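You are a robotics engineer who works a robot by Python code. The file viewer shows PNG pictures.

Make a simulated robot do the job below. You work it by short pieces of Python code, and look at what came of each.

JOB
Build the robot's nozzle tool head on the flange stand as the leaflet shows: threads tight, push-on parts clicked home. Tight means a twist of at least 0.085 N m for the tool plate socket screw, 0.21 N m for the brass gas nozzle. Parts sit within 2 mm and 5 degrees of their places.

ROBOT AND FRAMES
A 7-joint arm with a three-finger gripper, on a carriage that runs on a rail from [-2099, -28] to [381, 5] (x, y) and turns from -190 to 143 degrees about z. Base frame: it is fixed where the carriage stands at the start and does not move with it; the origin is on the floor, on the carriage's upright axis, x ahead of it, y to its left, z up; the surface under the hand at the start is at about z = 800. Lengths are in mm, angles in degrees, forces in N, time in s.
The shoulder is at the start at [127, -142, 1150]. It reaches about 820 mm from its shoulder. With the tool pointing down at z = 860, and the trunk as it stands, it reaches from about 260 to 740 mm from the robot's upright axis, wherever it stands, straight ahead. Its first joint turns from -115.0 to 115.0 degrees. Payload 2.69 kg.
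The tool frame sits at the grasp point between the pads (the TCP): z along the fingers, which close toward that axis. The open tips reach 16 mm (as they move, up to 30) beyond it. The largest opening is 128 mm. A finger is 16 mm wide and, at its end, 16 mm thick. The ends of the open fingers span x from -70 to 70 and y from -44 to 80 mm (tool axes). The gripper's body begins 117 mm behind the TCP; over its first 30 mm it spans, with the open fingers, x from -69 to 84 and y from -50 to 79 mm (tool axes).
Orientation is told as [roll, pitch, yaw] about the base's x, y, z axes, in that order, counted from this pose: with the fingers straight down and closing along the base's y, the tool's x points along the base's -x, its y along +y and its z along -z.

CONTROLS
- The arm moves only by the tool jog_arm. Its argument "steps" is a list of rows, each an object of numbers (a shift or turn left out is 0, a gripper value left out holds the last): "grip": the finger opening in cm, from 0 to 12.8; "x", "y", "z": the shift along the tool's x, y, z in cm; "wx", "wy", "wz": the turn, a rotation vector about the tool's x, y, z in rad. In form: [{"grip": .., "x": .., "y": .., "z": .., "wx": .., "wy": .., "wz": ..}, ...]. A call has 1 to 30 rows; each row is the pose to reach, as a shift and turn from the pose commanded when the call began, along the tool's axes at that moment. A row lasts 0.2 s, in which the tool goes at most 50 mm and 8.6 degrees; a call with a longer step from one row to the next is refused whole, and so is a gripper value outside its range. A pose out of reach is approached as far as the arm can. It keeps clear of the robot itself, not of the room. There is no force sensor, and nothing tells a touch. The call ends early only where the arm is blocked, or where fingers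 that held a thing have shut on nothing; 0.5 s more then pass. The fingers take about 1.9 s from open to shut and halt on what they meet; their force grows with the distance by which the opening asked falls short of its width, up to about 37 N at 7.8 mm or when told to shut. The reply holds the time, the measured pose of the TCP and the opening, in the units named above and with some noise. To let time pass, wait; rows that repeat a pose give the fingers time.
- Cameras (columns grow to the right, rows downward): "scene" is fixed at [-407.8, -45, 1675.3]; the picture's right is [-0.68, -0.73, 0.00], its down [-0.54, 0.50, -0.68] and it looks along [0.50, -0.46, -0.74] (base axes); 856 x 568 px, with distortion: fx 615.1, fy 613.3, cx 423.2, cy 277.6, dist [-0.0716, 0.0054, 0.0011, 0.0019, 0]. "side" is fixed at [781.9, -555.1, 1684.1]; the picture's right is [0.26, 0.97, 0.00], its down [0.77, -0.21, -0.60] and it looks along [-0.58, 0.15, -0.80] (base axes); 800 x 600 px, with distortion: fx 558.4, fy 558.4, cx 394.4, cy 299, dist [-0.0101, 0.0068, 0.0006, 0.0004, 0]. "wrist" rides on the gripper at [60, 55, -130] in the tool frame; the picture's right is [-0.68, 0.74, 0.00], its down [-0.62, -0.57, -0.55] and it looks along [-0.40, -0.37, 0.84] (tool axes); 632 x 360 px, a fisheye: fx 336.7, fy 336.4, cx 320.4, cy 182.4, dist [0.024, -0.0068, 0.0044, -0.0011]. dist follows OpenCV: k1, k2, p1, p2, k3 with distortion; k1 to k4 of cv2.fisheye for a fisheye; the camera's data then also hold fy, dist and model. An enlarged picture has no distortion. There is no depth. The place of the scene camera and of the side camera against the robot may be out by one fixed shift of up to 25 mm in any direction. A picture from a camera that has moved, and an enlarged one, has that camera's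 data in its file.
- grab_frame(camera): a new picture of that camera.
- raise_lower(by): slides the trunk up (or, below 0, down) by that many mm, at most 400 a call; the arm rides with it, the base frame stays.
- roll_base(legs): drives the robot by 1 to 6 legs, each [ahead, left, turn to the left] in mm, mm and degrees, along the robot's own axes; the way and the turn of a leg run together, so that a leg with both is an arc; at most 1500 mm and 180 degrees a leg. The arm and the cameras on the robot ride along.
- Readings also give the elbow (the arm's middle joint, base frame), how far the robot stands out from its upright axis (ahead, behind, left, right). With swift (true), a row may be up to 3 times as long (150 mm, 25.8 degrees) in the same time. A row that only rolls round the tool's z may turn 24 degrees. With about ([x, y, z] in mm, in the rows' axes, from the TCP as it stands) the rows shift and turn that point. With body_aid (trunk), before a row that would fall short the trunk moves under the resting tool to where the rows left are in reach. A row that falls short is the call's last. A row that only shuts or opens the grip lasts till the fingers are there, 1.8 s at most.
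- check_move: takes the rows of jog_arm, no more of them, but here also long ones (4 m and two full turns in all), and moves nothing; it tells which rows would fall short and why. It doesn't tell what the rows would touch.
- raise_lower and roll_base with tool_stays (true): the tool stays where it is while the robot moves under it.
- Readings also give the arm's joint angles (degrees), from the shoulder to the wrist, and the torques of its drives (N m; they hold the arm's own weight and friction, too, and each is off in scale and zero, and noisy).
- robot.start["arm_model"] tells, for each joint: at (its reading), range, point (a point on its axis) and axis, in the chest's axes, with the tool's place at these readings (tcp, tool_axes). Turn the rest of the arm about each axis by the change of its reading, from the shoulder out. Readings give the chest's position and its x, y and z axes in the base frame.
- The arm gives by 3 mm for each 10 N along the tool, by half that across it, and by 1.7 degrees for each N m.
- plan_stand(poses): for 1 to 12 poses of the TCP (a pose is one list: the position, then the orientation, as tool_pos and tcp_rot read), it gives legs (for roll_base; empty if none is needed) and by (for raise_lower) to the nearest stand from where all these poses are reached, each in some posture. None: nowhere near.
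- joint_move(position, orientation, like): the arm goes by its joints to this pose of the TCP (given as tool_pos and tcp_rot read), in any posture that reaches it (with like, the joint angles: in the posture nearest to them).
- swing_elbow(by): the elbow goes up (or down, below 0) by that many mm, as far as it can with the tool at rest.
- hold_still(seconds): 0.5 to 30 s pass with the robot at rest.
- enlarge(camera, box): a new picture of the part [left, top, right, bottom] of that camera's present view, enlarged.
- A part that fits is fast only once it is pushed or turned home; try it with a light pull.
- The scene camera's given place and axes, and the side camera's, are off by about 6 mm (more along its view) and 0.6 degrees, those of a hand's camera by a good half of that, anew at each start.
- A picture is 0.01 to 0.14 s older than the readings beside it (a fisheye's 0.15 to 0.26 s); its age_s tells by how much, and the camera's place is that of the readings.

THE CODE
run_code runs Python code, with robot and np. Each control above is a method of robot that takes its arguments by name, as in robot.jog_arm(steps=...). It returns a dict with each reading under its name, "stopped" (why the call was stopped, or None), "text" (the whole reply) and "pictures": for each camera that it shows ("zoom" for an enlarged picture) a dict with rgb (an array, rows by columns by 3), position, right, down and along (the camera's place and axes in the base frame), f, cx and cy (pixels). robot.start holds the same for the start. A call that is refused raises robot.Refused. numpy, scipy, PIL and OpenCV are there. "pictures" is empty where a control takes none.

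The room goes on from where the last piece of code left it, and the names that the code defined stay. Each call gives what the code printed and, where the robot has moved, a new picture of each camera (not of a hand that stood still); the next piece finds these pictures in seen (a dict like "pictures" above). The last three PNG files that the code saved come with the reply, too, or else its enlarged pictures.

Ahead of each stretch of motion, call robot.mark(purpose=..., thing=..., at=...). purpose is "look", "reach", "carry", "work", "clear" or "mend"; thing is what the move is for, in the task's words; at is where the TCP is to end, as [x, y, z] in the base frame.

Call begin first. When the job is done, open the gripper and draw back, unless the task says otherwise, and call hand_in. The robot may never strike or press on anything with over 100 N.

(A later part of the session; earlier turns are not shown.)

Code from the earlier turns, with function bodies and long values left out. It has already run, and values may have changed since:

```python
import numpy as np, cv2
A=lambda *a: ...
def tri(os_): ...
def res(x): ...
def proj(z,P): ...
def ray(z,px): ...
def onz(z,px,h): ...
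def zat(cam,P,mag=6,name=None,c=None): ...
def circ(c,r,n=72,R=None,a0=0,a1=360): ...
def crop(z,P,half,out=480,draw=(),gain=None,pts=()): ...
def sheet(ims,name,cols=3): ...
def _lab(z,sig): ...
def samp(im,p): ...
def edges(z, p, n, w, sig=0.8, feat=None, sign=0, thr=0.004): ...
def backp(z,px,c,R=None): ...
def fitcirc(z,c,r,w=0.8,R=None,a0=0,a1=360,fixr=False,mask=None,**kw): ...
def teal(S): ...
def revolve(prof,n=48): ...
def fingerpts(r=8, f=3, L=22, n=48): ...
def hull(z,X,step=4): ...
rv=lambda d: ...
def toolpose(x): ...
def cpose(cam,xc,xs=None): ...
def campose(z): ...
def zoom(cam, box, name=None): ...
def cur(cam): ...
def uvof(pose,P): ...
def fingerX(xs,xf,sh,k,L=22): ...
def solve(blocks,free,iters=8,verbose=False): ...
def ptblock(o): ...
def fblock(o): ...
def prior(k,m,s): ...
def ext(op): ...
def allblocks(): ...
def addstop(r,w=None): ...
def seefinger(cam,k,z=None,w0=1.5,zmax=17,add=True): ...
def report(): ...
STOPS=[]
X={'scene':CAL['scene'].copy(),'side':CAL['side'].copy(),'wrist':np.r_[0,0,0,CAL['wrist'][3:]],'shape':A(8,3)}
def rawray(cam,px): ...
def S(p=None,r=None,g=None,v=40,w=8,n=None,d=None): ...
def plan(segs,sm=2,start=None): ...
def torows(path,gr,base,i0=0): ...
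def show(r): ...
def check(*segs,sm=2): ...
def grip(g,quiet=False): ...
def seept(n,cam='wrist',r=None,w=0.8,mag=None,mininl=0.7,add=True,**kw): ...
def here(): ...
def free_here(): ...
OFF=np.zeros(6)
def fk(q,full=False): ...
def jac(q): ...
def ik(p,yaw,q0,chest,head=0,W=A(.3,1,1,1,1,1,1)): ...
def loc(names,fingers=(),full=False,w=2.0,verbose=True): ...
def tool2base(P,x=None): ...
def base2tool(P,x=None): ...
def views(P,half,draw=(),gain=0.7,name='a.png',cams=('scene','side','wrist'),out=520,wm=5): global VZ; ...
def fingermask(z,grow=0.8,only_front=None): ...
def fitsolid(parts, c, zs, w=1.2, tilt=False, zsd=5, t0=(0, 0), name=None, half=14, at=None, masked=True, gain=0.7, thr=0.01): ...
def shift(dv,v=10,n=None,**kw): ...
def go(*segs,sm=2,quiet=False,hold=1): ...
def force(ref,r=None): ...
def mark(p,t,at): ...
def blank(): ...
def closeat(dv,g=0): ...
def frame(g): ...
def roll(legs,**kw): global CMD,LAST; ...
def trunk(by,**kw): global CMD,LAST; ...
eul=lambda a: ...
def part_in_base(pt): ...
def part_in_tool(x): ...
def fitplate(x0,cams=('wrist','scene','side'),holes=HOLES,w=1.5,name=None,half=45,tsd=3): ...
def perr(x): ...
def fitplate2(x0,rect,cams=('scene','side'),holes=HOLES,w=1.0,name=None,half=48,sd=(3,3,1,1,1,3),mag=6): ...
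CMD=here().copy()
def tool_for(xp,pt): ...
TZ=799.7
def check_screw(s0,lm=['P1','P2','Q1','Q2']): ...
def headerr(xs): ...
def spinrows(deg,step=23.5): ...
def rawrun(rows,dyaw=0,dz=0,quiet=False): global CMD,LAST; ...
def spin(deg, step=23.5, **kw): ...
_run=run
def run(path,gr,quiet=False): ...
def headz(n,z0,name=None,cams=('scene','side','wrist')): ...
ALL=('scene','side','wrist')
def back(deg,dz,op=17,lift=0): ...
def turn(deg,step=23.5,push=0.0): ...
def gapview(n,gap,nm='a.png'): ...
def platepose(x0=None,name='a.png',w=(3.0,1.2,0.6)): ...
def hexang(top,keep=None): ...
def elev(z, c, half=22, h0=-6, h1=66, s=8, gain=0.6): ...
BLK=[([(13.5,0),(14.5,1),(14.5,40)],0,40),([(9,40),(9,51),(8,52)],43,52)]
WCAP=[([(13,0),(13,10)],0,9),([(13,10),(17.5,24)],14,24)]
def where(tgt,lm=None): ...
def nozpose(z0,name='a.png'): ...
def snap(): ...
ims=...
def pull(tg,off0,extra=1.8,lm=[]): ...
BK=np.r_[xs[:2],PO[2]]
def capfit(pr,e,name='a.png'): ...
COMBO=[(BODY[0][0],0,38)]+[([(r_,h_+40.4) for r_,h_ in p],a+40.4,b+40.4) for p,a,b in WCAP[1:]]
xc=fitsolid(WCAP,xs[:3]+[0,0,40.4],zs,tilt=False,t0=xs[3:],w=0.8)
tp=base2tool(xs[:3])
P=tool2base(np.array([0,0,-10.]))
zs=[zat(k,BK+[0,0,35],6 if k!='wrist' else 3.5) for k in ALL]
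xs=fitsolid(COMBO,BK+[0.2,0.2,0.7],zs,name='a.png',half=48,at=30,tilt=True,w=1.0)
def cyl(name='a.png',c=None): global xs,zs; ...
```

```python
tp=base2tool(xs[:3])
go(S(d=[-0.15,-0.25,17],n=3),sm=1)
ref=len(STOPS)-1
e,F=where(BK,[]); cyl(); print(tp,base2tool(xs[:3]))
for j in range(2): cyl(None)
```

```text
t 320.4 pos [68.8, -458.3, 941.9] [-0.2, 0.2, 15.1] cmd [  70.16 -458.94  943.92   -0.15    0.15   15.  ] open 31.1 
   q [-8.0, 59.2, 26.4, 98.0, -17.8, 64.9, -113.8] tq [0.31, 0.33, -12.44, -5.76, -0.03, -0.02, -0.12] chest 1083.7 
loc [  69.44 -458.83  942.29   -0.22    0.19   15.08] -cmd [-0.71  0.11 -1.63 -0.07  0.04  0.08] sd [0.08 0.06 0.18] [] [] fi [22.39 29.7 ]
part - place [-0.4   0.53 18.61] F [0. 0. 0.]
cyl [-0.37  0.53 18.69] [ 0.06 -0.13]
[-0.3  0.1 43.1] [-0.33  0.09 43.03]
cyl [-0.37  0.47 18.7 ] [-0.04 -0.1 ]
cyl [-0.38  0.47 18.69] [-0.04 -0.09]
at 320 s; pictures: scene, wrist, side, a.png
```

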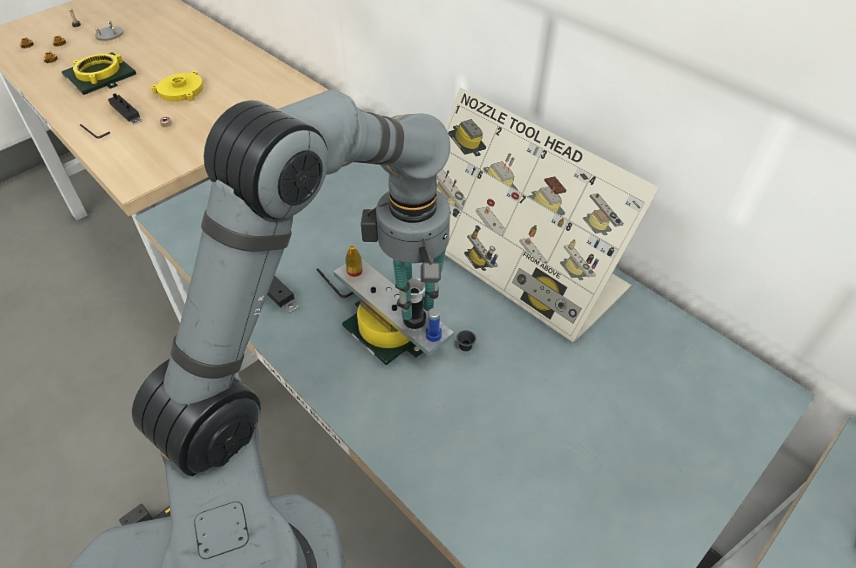

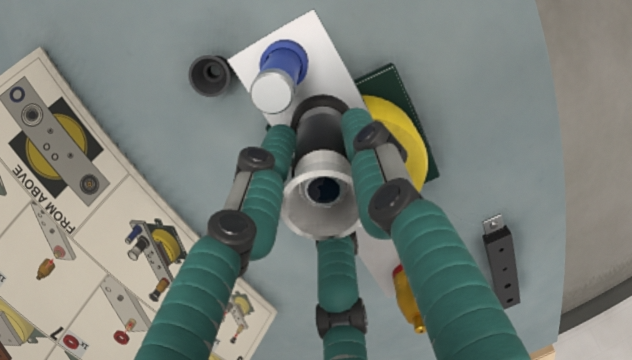

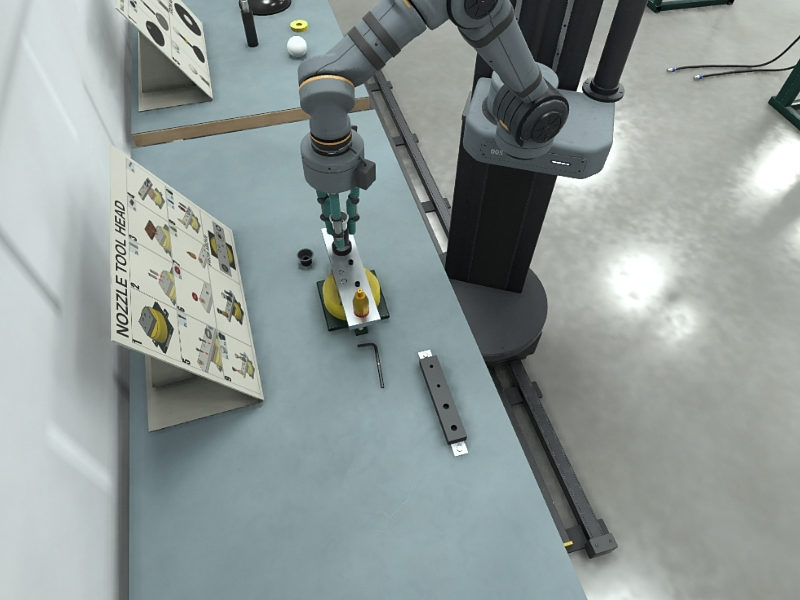

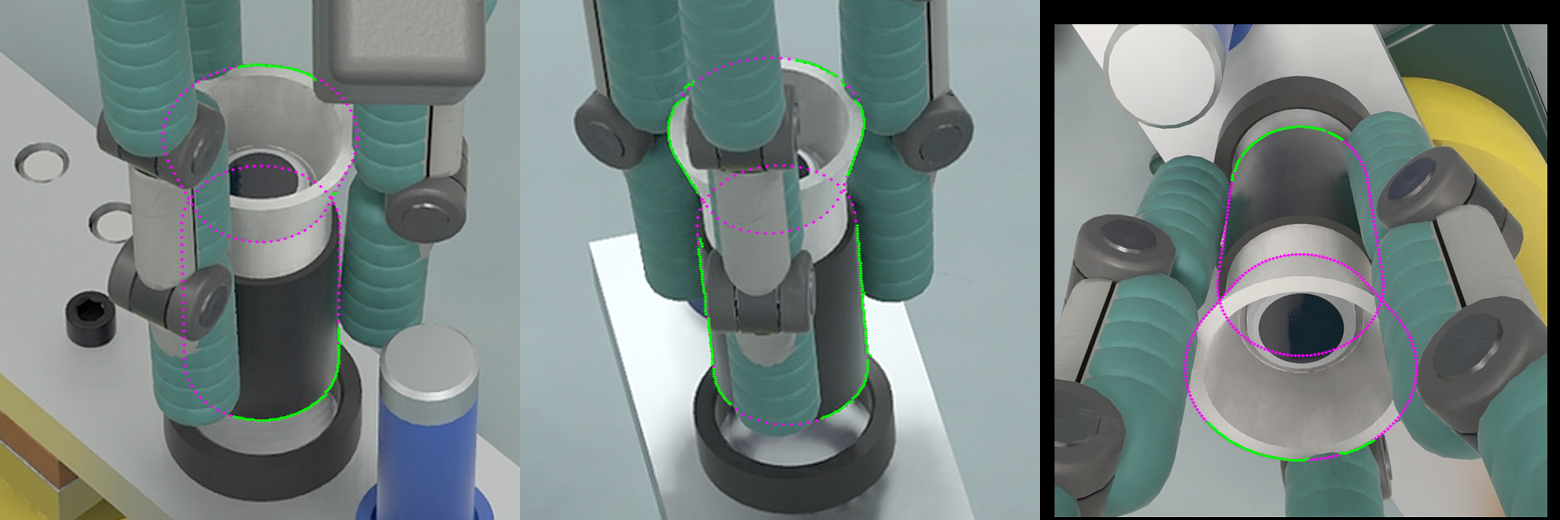

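```python
tp=base2tool(xs[:3]); off0=(here()-CMD)[2]
mark('work','black cylinder with white cap',CMD[:3]+[-0.05,-0.05,-18.5])
go(S(d=[-0.05,-0.05,-7,0,0.1,0],n=2),S(d=[0,0,-9.5],n=3),S(d=[0,0,-6.8],n=4),sm=1)
e,F=where(BK,[]); cyl()
```

```text
t 322.7 pos [69.8, -459.5, 923.5] [-0.4, 0.2, 15.1] cmd [  70.11 -458.99  920.62   -0.15    0.25   15.  ] open 31.1 
   q [-8.7, 60.0, 28.7, 99.3, -16.5, 60.5, -112.4] tq [0.71, -0.02, -7.92, -3.55, -0.22, -0.11, -0.05] chest 1084.4 
loc [  69.88 -459.31  923.88   -0.33    0.25   15.07] -cmd [-0.23 -0.32  3.25 -0.18  0.    0.07] sd [0.09 0.06 0.17] [] [] fi [22.45 29.83]
part - place [ 0.04 -0.1   0.28] F [ 0.6   0.44 11.92]
cyl [-0.21  0.15  0.26] [0.07 0.29]
at 323 s; pictures: scene, wrist, side, a.png
```

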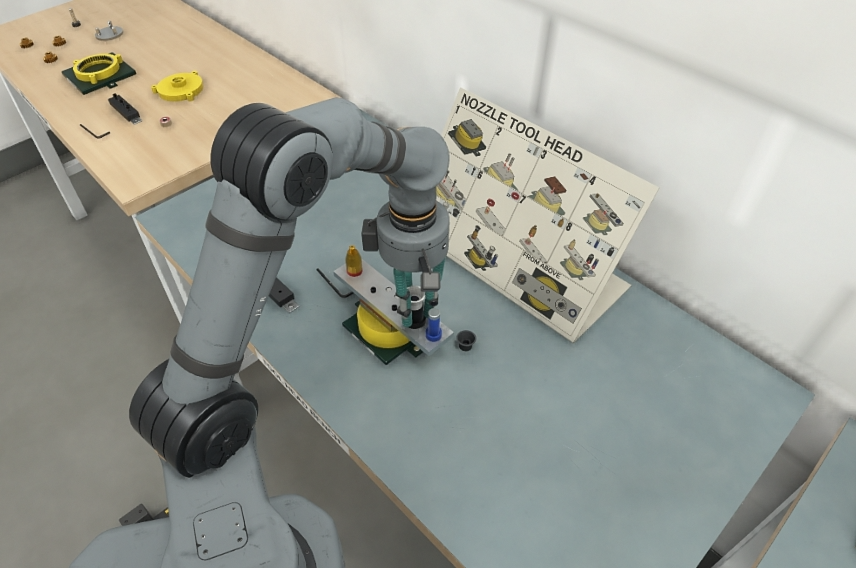

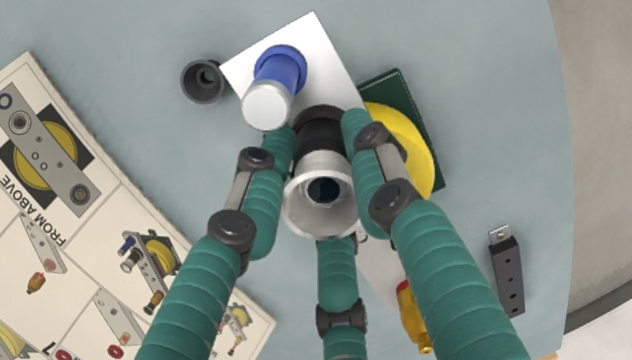

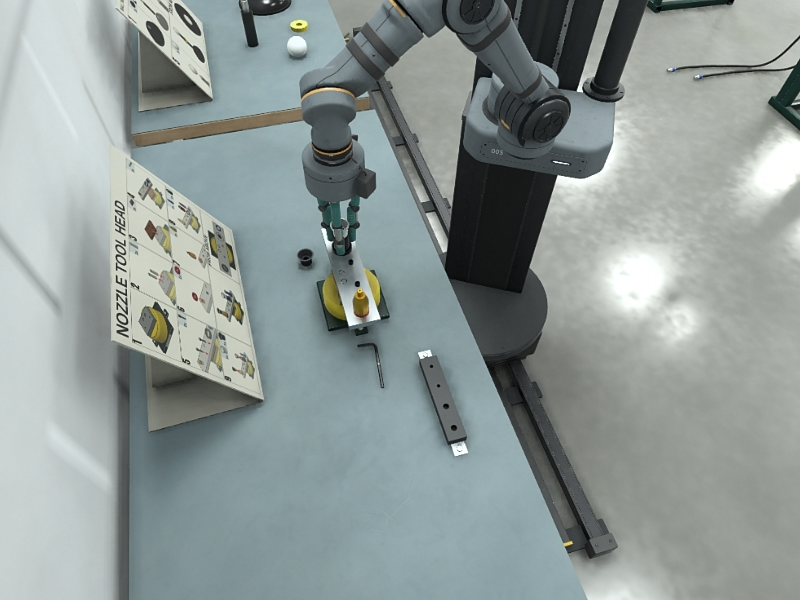

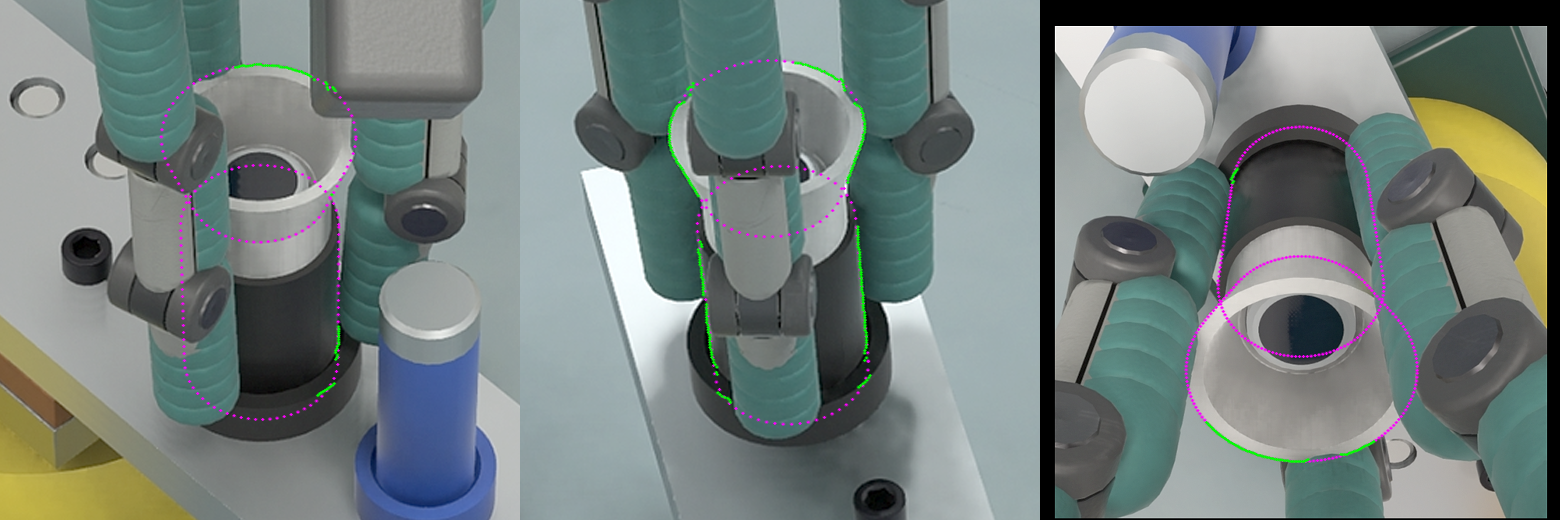

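```python
go(S(d=[0,0,6.1],n=3),sm=1)
e,F=where(BK,[]); cyl()
```

```text
t 323.8 pos [69.9, -459.6, 923.6] [-0.2, 0.1, 15.0] cmd [  70.11 -458.99  926.72   -0.15    0.25   15.  ] open 31.1 
   q [-8.6, 59.9, 28.4, 99.5, -16.6, 60.7, -112.5] tq [0.04, 0.23, -14.07, -6.69, 0.06, -0.13, -0.02] chest 1082.9 
loc [  69.83 -459.38  923.8    -0.17    0.18   15.  ] -cmd [-0.28 -0.39 -2.92 -0.02 -0.07 -0.  ] sd [0.09 0.07 0.18] [] [] fi [22.48 29.81]
part - place [ 0.01 -0.04  0.21] F [-0.52  0.45 -3.94]
cyl [ 0.33 -0.01  0.18] [-0.01 -0.35]
at 324 s; pictures: scene, wrist, side, a.png
```

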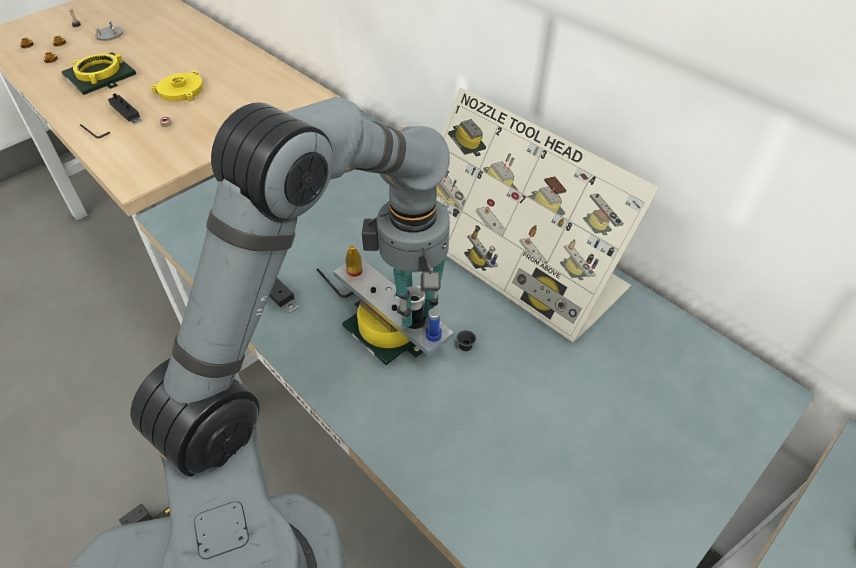

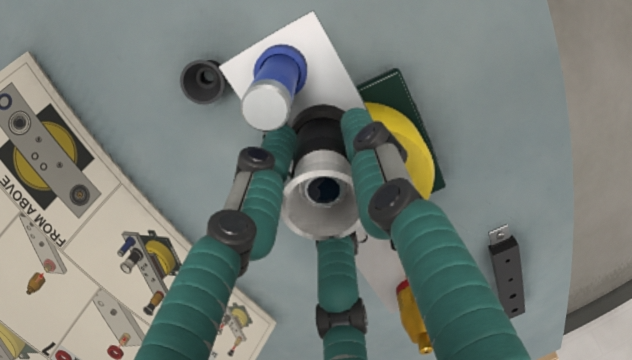

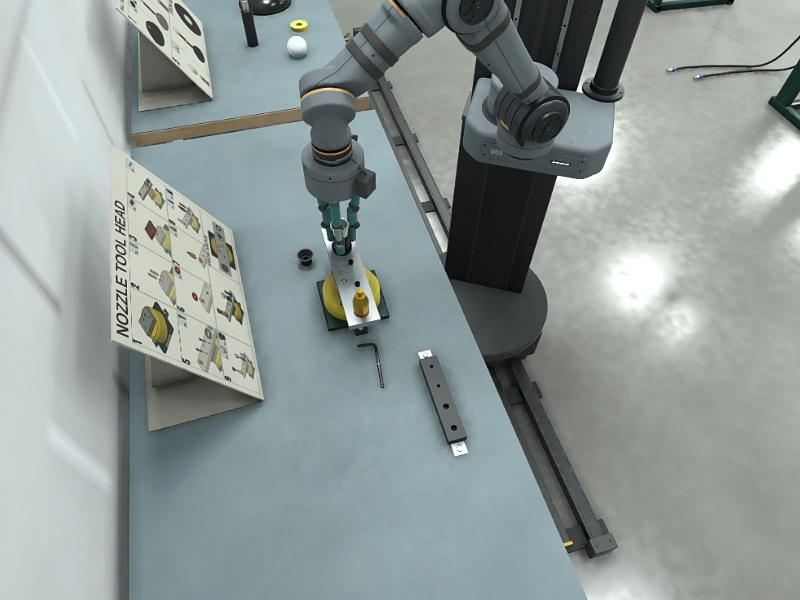

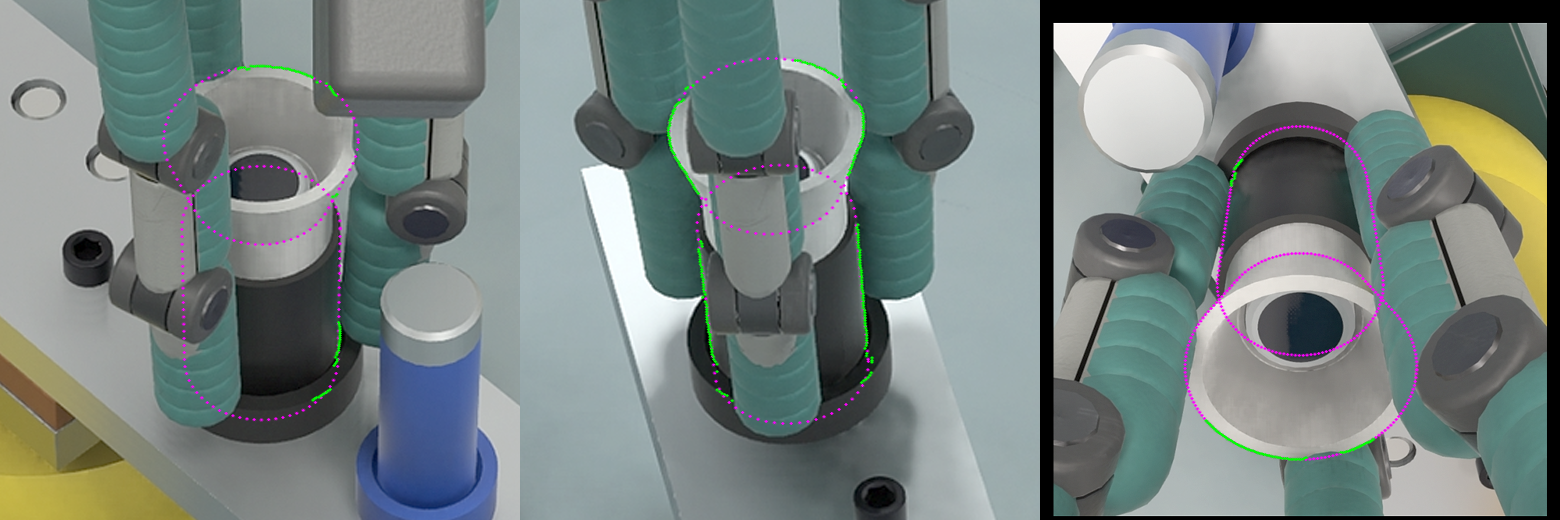

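```python
grip(31)
e,F=where(BK,[]); cyl()
```

```text
t 325.0 pos [69.1, -460.4, 925.0] [-0.2, 0.1, 15.0] cmd [  70.11 -458.99  926.72   -0.15    0.25   15.  ] open 35.0 
   q [-8.5, 59.8, 28.4, 99.3, -16.7, 60.9, -112.5] tq [-0.21, 0.26, -12.25, -5.52, -0.03, -0.07, -0.04] chest 1083.2 
loc [  70.69 -460.12  924.59   -0.22    0.19   15.06] -cmd [ 0.59 -1.13 -2.14 -0.07 -0.06  0.06] sd [0.57 0.16 0.58] [] [] fi [26.36 31.05]
part - place [ 0.87 -0.81  0.99] F [-0.21  0.13  0.84]
cyl [ 0.05 -0.01  1.24] [0.01 0.1 ]
at 325 s; pictures: scene, wrist, side, a.png
```

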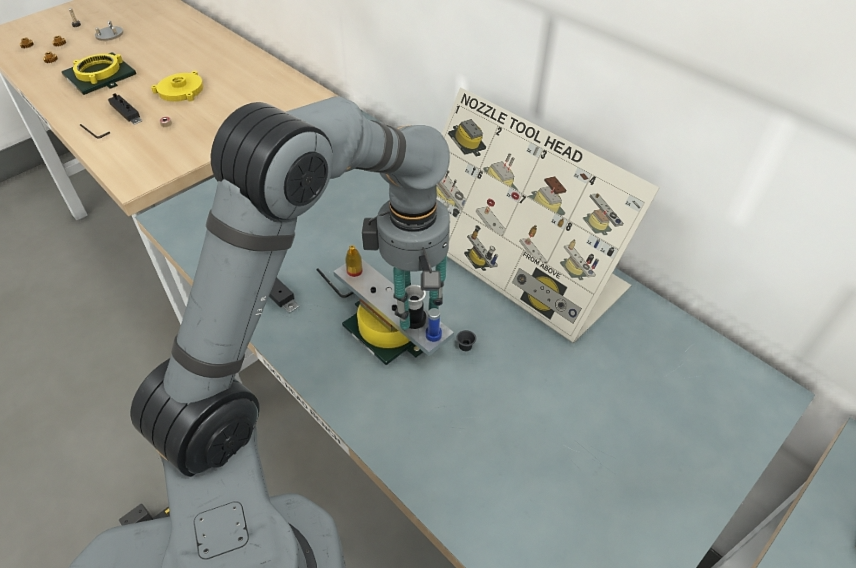

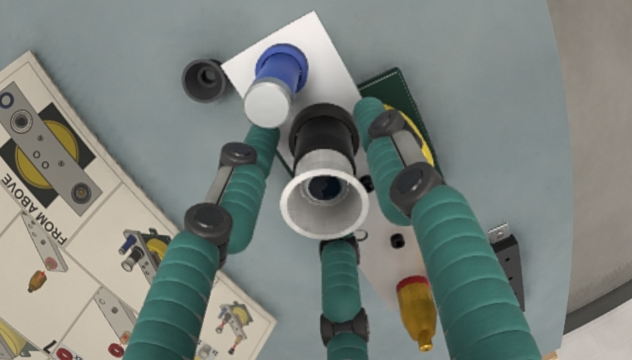

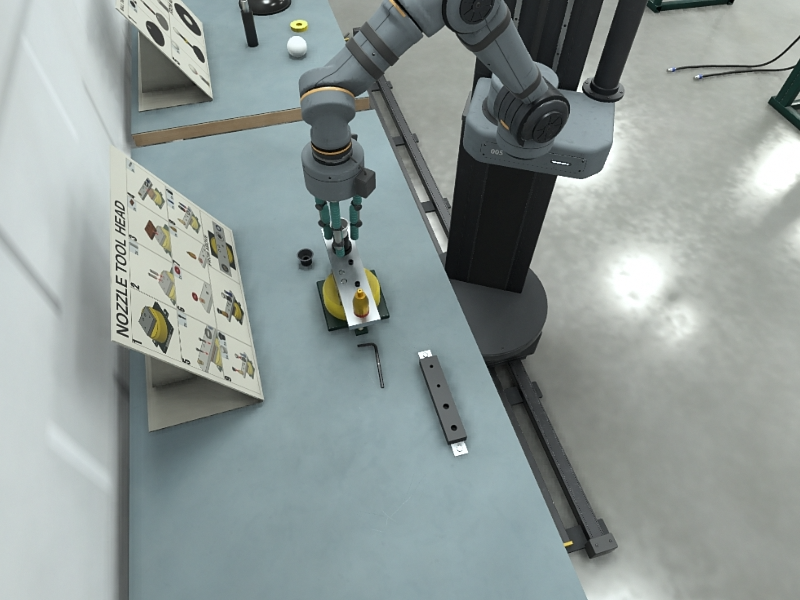

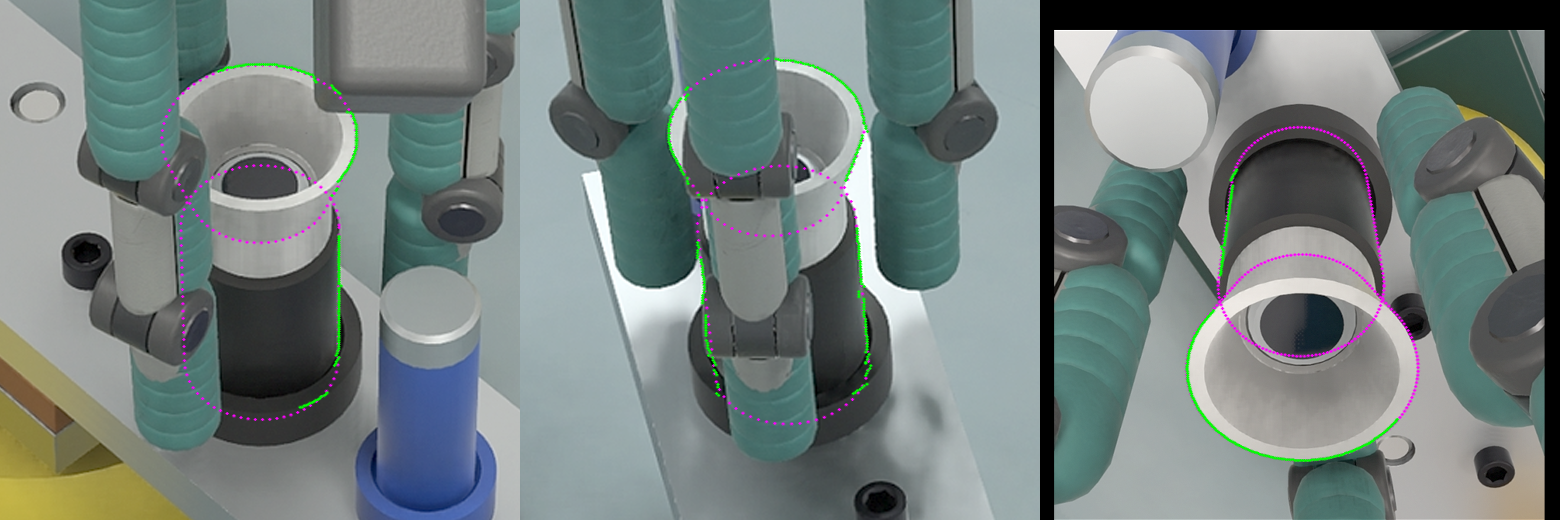

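```python
print(LAST['text'])
r=robot.grab_frame(camera='side'); print(r['text'])
P=BK+[0,0,35]
zs=[zat(k,P,6 if k!='wrist' else 3.5) for k in ALL]
circ=lambda r,h,n=60: BK+np.c_[r*np.cos(np.linspace(0,2*np.pi,n)),r*np.sin(np.linspace(0,2*np.pi,n)),np.full(n,h)]
sheet([crop(z,BK+[0,0,45],26,out=760,gain=0.6,draw=[circ(14.5,40.2),circ(13,40.5)]) for z in (zs[0],zs[2])],'a.png',2)
```

```text
time: 325.0
tool_pos: [69.1, -460.4, 925.0]
tcp_rot: [-0.2, 0.1, 15.0]
opening: 35.0
joint angles: [-8.5, 59.8, 28.4, 99.3, -16.7, 60.9, -112.5]
joint torques: [-0.21, 0.26, -12.25, -5.52, -0.03, -0.07, -0.04]
elbow: [39.5, -255.8, 1317.8]
joints allow a turn about the tool's z of: [290.0, -60.0]
trunk travel left (down, up): [-700.0, 290.0]
robot x, y, heading: [-186.7, 0.0, -30.0]
stands out: [730.0, 1888.0, 500.0, 1190.0]
chest position: [-185.4, -2.2, 1083.2]
chest axes: [[0.8664, -0.4993, 0.0], [0.4993, 0.8664, 0.0], [0.0, 0.0, 1.0]]
taken
at 325 s; pictures: a.png
```

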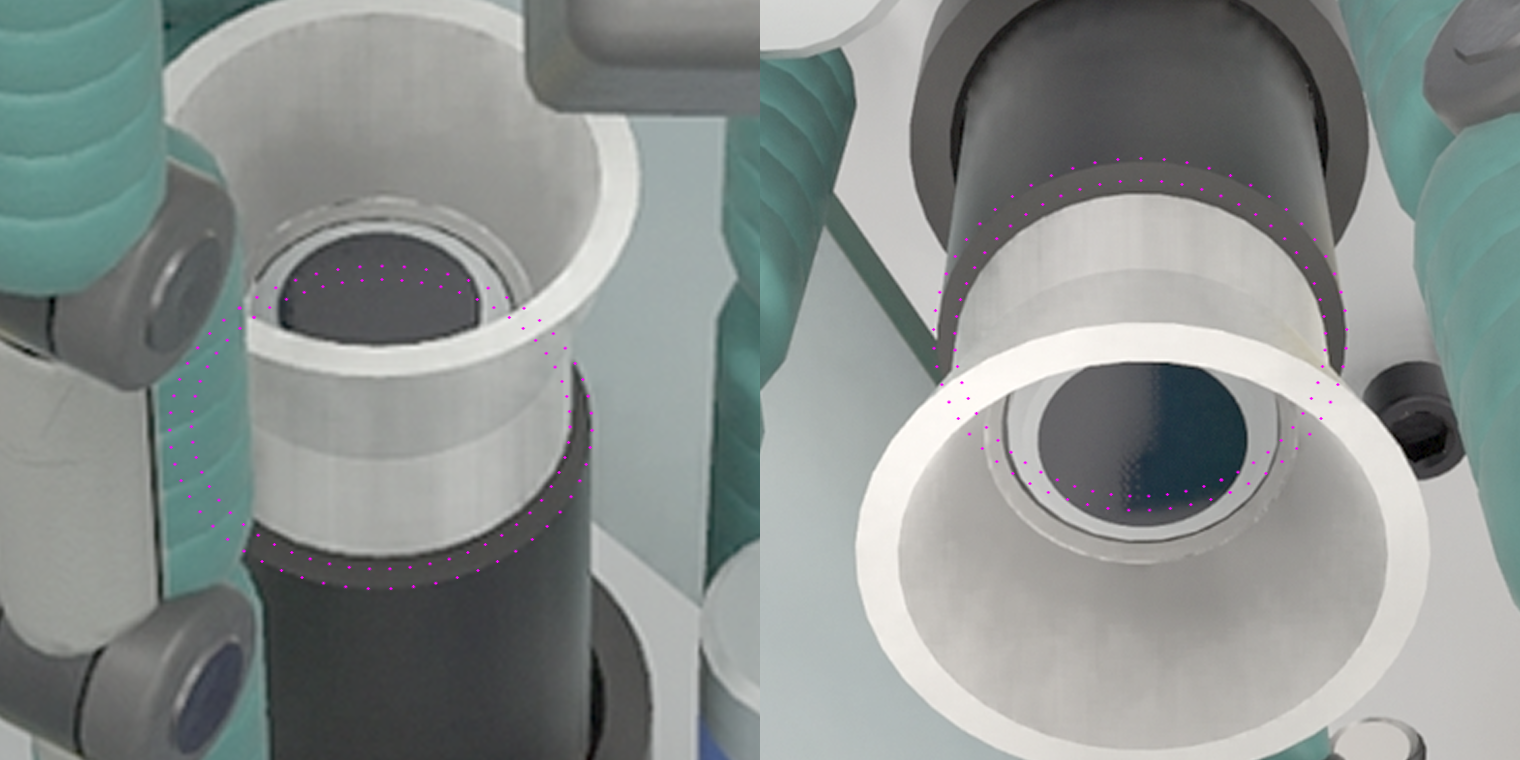

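```python
import dis
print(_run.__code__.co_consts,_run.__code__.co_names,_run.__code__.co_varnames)
i=len(STOPS)-1
STOPS[i]['op']=40.5; X['fi%d'%i]=np.array([28.4,30.0]); X['st%d'%i]=CMD+np.array([-0.2,-0.4,-1.6,-0.07,-0.06,0.05])
for j in range(2): ims=loc([],fingers=ALL)
sheet([m for m in ims if m is not None],'b.png',3)
zs=[zat(k,BK+[0,0,35],6 if k!='wrist' else 3.5) for k in ALL]
xc=fitsolid(WCAP,BK+[0,0,41.5],zs,tilt=True,w=0.8,name='a.png',half=32,at=8); print('cap',xc[:3]-BK,xc[3:])
print([(s['op'],np.round(X['fi%d'%k],1).tolist()) for k,s in enumerate(STOPS) if k>=125])
```

```text
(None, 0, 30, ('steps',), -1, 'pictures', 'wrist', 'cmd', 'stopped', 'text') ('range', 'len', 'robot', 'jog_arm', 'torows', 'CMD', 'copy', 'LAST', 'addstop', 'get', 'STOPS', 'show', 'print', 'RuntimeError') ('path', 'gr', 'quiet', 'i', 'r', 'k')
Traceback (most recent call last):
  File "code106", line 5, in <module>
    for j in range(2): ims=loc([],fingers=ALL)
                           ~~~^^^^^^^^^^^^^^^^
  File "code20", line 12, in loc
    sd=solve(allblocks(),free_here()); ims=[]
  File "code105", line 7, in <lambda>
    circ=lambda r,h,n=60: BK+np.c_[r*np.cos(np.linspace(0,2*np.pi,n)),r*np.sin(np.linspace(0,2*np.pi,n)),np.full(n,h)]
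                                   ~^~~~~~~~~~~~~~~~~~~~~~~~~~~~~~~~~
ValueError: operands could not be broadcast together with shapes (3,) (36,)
at 325 s; pictures: none, as the robot has not moved
```

```python
import linecache
src=''.join(linecache.cache['code10'][2][27:31]); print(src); exec(src)
i=len(STOPS)-1
for j in range(2): ims=loc([],fingers=ALL)
sheet([m for m in ims if m is not None],'b.png',3)
zs=[zat(k,BK+[0,0,35],6 if k!='wrist' else 3.5) for k in ALL]
xc=fitsolid(WCAP,BK+[0,0,41.5],zs,tilt=True,w=0.8,name='a.png',half=32,at=8); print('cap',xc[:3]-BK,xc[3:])
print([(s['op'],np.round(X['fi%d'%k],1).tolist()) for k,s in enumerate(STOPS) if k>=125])
```

```text
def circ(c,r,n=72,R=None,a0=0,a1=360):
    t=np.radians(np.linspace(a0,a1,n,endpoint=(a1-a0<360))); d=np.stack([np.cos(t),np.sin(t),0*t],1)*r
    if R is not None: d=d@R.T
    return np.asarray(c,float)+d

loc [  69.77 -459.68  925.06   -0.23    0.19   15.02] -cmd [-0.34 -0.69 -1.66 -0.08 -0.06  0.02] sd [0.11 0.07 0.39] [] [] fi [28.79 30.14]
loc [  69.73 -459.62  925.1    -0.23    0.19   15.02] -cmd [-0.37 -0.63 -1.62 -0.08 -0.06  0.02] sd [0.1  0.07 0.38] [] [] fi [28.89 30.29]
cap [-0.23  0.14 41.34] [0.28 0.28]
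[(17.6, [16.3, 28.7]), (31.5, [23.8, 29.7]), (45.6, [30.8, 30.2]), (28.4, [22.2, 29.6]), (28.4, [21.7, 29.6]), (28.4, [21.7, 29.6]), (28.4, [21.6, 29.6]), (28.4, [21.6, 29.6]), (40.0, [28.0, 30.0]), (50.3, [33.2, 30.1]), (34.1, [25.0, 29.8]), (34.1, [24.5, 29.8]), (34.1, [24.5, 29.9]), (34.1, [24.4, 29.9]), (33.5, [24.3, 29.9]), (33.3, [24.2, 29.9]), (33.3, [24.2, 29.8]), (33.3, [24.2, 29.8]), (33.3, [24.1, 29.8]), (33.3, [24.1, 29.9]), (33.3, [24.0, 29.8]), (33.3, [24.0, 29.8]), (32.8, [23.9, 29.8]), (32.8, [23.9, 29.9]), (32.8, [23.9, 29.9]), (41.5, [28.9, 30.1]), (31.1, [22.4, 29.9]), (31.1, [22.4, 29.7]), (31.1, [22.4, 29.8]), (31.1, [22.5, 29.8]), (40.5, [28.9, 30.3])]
at 325 s; pictures: b.png, a.png
```

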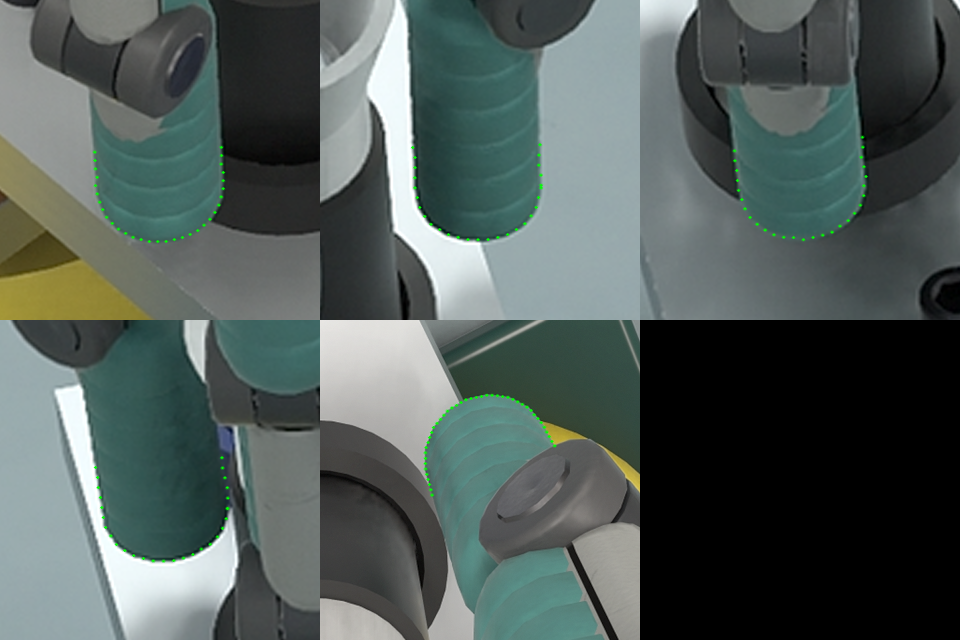

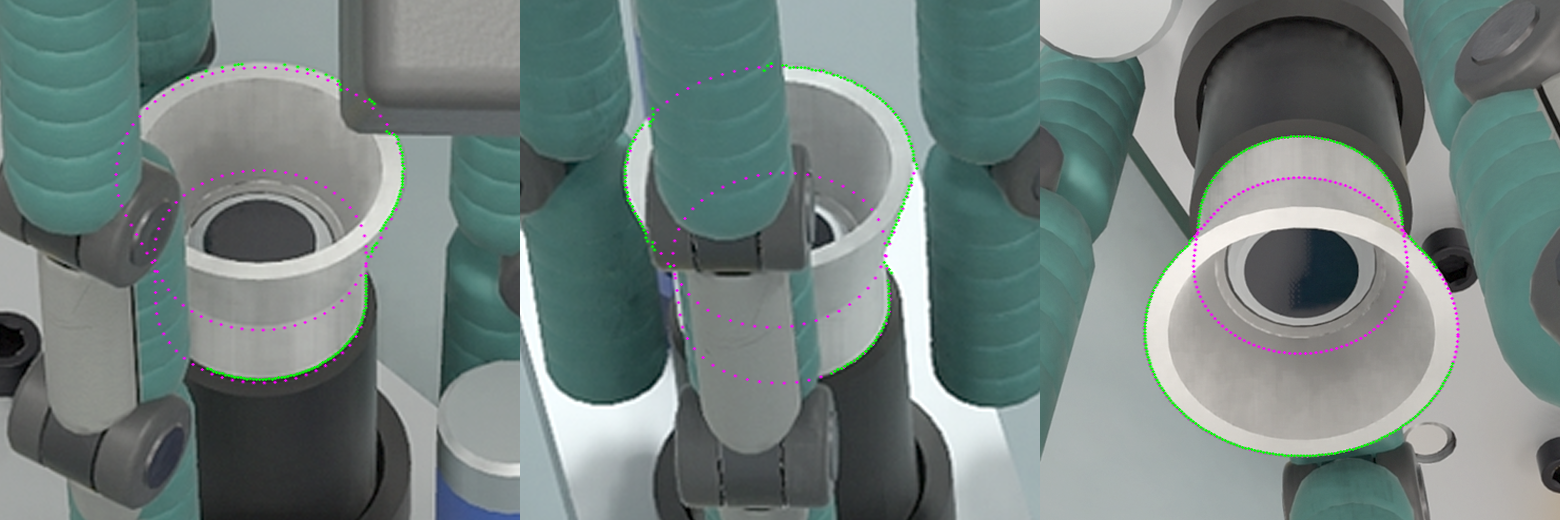

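```python
mark('mend','white cap',[70.0,-459.4,979.4])
go(S(d=[0.05,0,981-CMD[2],0.2,-0.2,0],n=3),S(d=[0,0,0],g=18,n=2),sm=1)
loc([],fingers=ALL); ref=len(STOPS)-1; off0=(here()-CMD)[2]
def wc(h,name='a.png'):
    global xc,zs
    zs=[zat(k,BK+[0,0,45],6 if k!='wrist' else 4.5) for k in ALL]
    xc=fitsolid(COMBO,BK+[0,0,h],zs,tilt=False,t0=(0,0.07),w=0.9,name=name,half=40,at=45); print('cap',xc[:3]-BK)
wc(1.2); print('gap',here()[2]-X['fi%d'%ref][1]-(xc[2]+64.4))
```

```text
t 327.4 pos [69.0, -458.6, 980.0] [-0.1, -0.1, 15.0] cmd [  70.16 -458.99  981.      0.05    0.05   15.  ] open 31.1 
   q [-4.9, 55.6, 22.6, 94.9, -20.3, 73.5, -116.3] tq [0.11, 0.05, -11.64, -6.11, -0.06, -0.01, -0.07] chest 1083.2 
loc [  68.84 -459.43  979.03   -0.07   -0.1    15.03] -cmd [-1.32 -0.44 -1.97 -0.12 -0.15  0.03] sd [0.6 0.6 0.6] [] [] fi [24.39 28.78]
cap [ 0.12 -0.02  2.39]
gap 2.8909326567427343
at 327 s; pictures: scene, wrist, side, a.png
```

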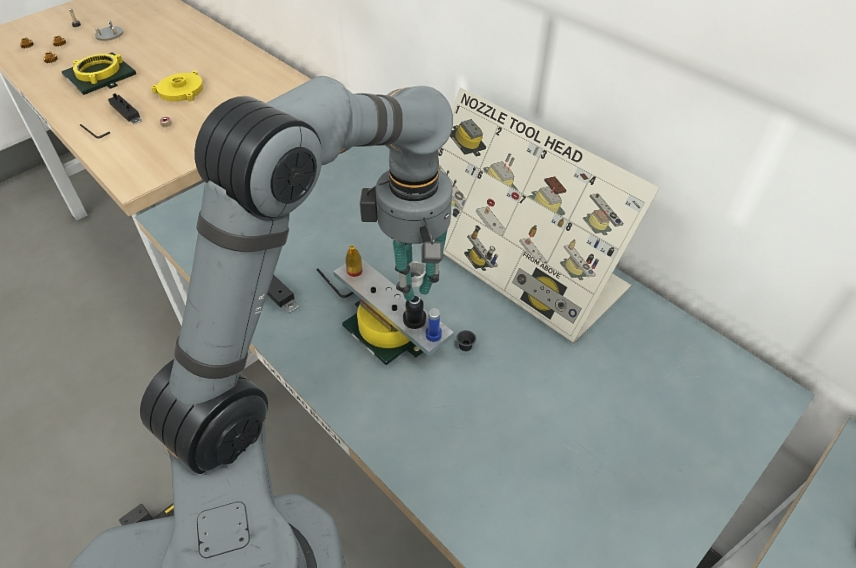

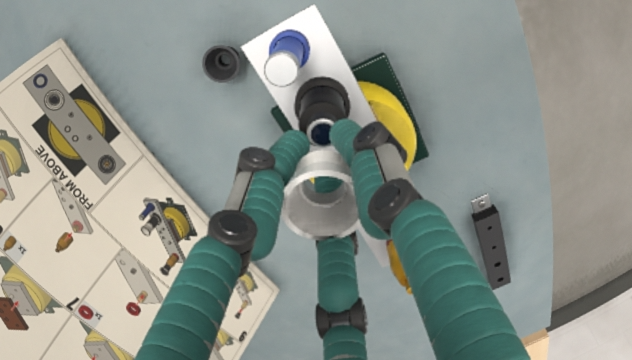

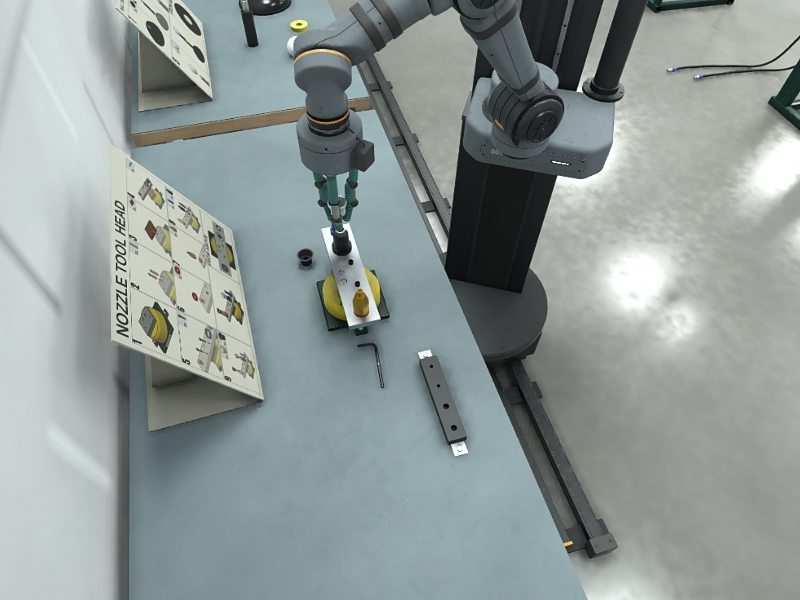

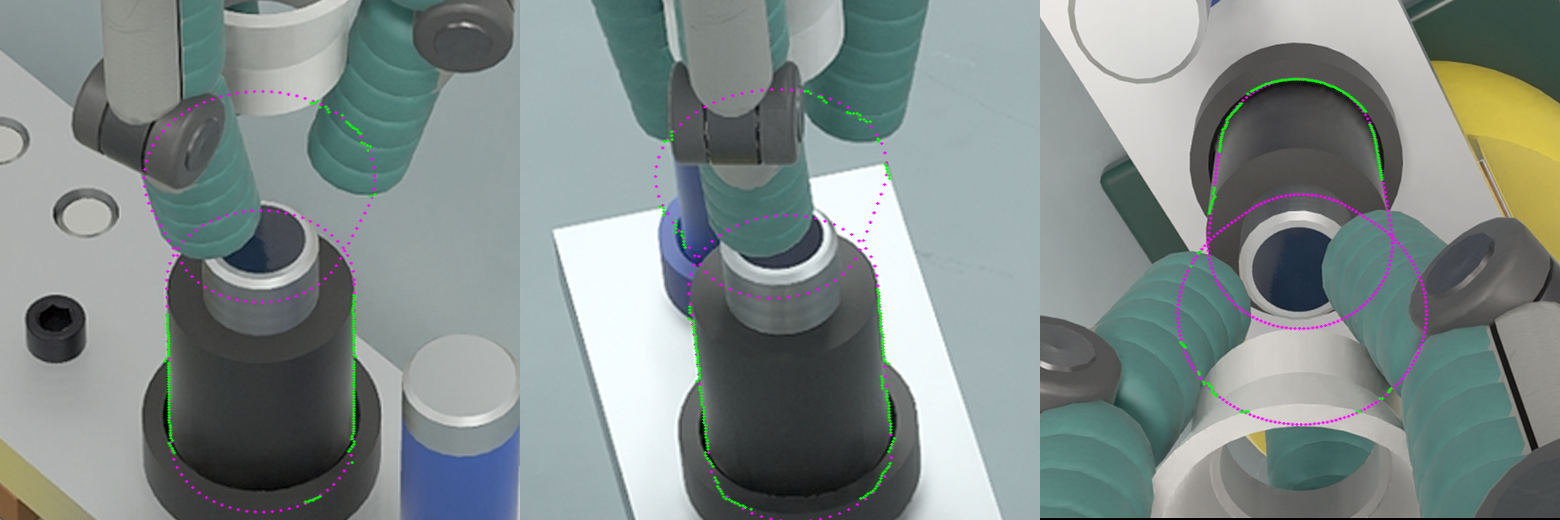

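```python
import re
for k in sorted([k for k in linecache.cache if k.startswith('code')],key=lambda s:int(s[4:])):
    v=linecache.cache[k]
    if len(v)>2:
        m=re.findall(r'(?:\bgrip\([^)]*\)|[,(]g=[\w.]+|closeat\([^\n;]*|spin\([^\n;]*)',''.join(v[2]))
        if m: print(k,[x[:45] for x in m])
print({c:seen[c].get('age_s') for c in seen})
P=tool2base(np.array([0,0,20.]))
zs=[zat(k,P,6 if k!='wrist' else 3) for k in ALL]
sheet([crop(z,P,48,out=640,gain=0.7) for z in zs],'a.png',3)
zs=[zat(k,BK+[0,0,30],6 if k!='wrist' else 4.5) for k in ALL]
xb=fitsolid(BLK,BK+[0,0,0.5],zs[:2],tilt=False,t0=(0,0.07),w=0.9,name='b.png',half=36,at=30); print('cyl',xb[:3]-BK)
```

```text
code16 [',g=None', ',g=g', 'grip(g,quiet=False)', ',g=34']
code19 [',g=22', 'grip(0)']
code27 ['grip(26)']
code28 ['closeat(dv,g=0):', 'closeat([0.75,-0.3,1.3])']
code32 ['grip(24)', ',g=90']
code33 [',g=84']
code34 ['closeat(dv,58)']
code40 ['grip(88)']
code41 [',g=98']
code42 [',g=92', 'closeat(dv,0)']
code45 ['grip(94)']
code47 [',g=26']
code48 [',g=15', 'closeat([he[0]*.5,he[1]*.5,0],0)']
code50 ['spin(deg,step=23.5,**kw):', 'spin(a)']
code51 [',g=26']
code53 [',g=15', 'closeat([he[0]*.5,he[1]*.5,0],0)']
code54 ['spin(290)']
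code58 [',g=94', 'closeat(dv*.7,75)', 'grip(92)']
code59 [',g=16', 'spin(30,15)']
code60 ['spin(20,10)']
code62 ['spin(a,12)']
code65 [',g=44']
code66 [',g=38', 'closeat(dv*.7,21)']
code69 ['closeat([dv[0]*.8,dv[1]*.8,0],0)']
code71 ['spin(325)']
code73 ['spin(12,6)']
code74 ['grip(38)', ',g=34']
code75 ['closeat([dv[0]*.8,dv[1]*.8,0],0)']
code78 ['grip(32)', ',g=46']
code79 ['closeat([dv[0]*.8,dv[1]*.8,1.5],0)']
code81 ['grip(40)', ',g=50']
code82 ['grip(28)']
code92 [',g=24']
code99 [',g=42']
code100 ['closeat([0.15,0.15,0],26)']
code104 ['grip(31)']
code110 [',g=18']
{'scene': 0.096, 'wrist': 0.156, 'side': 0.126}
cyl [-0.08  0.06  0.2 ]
at 327 s; pictures: a.png, b.png
```

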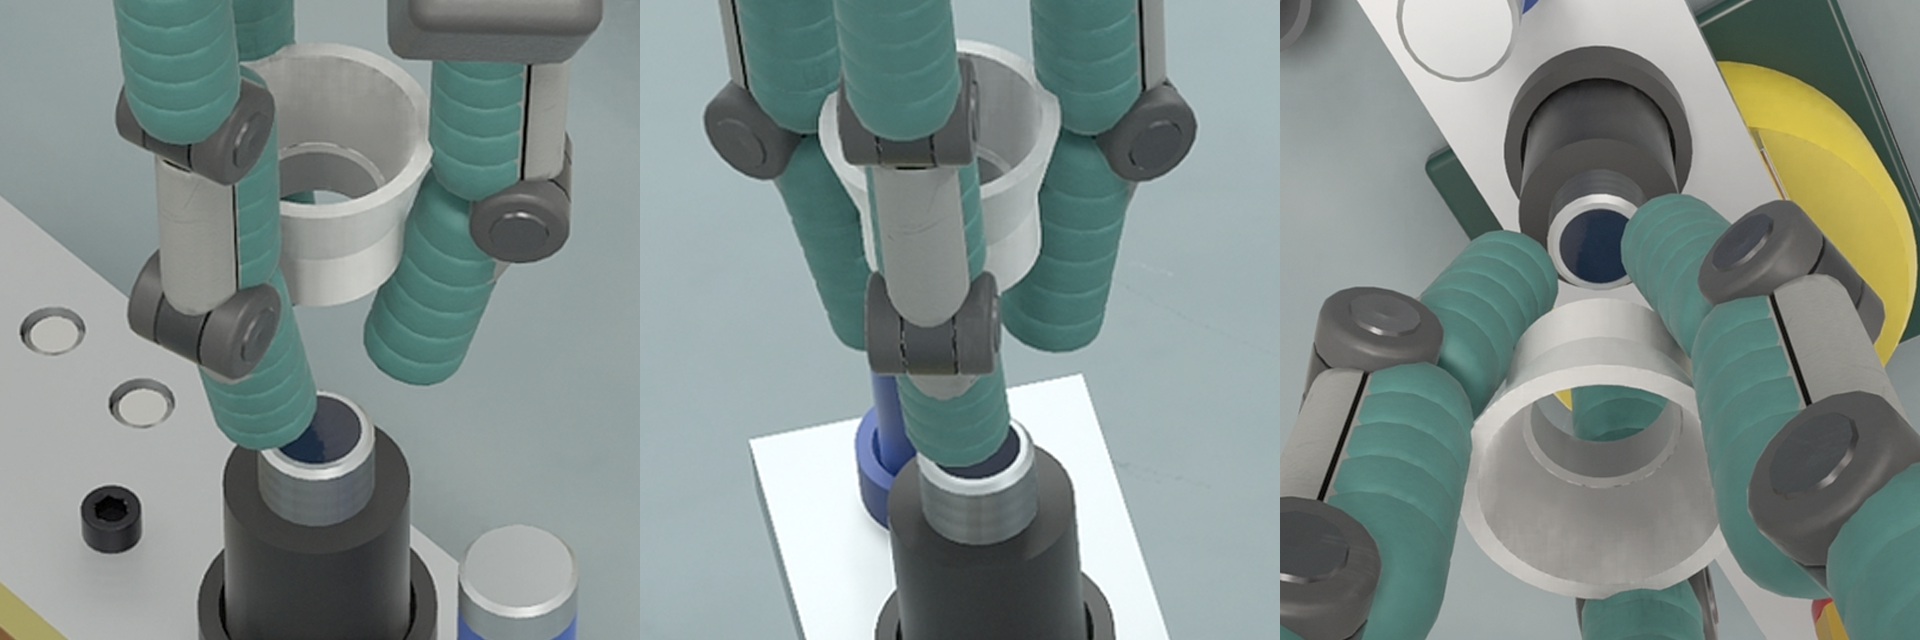

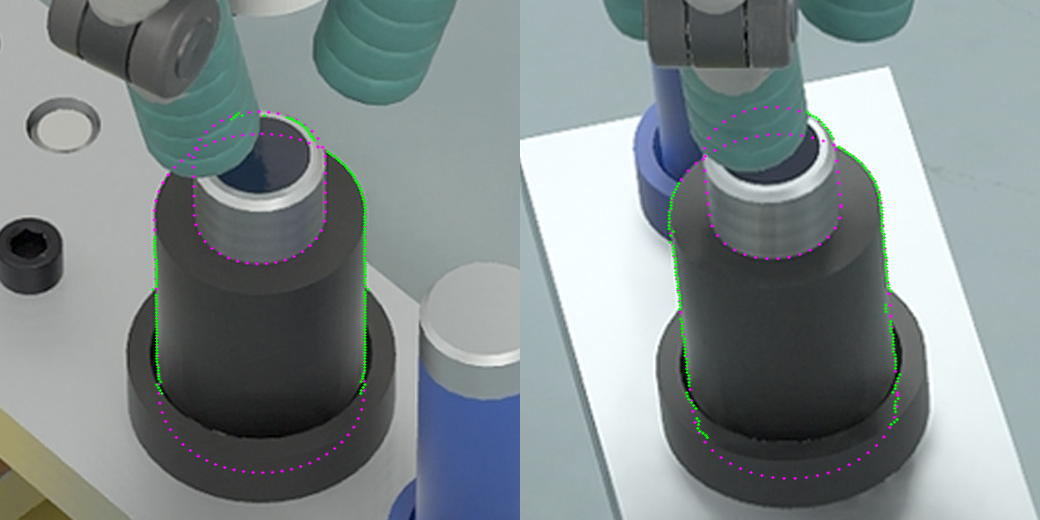

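```python
OFF[:3]=[-0.2,-0.3,-2.3]
PT=A(-75,-465,TZ)
segs=[S(p=[26,-461,986],v=30),S(p=[-62,-464,982],v=35),S(p=[-75,-465,930],v=35),S(p=PT+[0,0,48],v=35),S(p=PT+[0,0,33],v=10)]
print(check(*segs))
mark('mend','white cap',PT+[0,0,33])
go(*segs)
views(PT+[0,0,25],48,wm=3)
```

```text
12 rows: every row is in reach
every row is in reach
t 330.1 pos [-75.8, -464.3, 831.6] [-0.1, -0.1, 15.0] cmd [ -74.8  -464.7   835.      0.05    0.05   15.  ] open 31.1 
   q [-0.2, 73.0, 38.1, 108.3, -9.6, 38.9, -128.1] tq [0.11, 0.16, -13.1, -4.58, -0.05, -0.02, -0.06] chest 1083.2
at 330 s; pictures: scene, wrist, side, a.png
```

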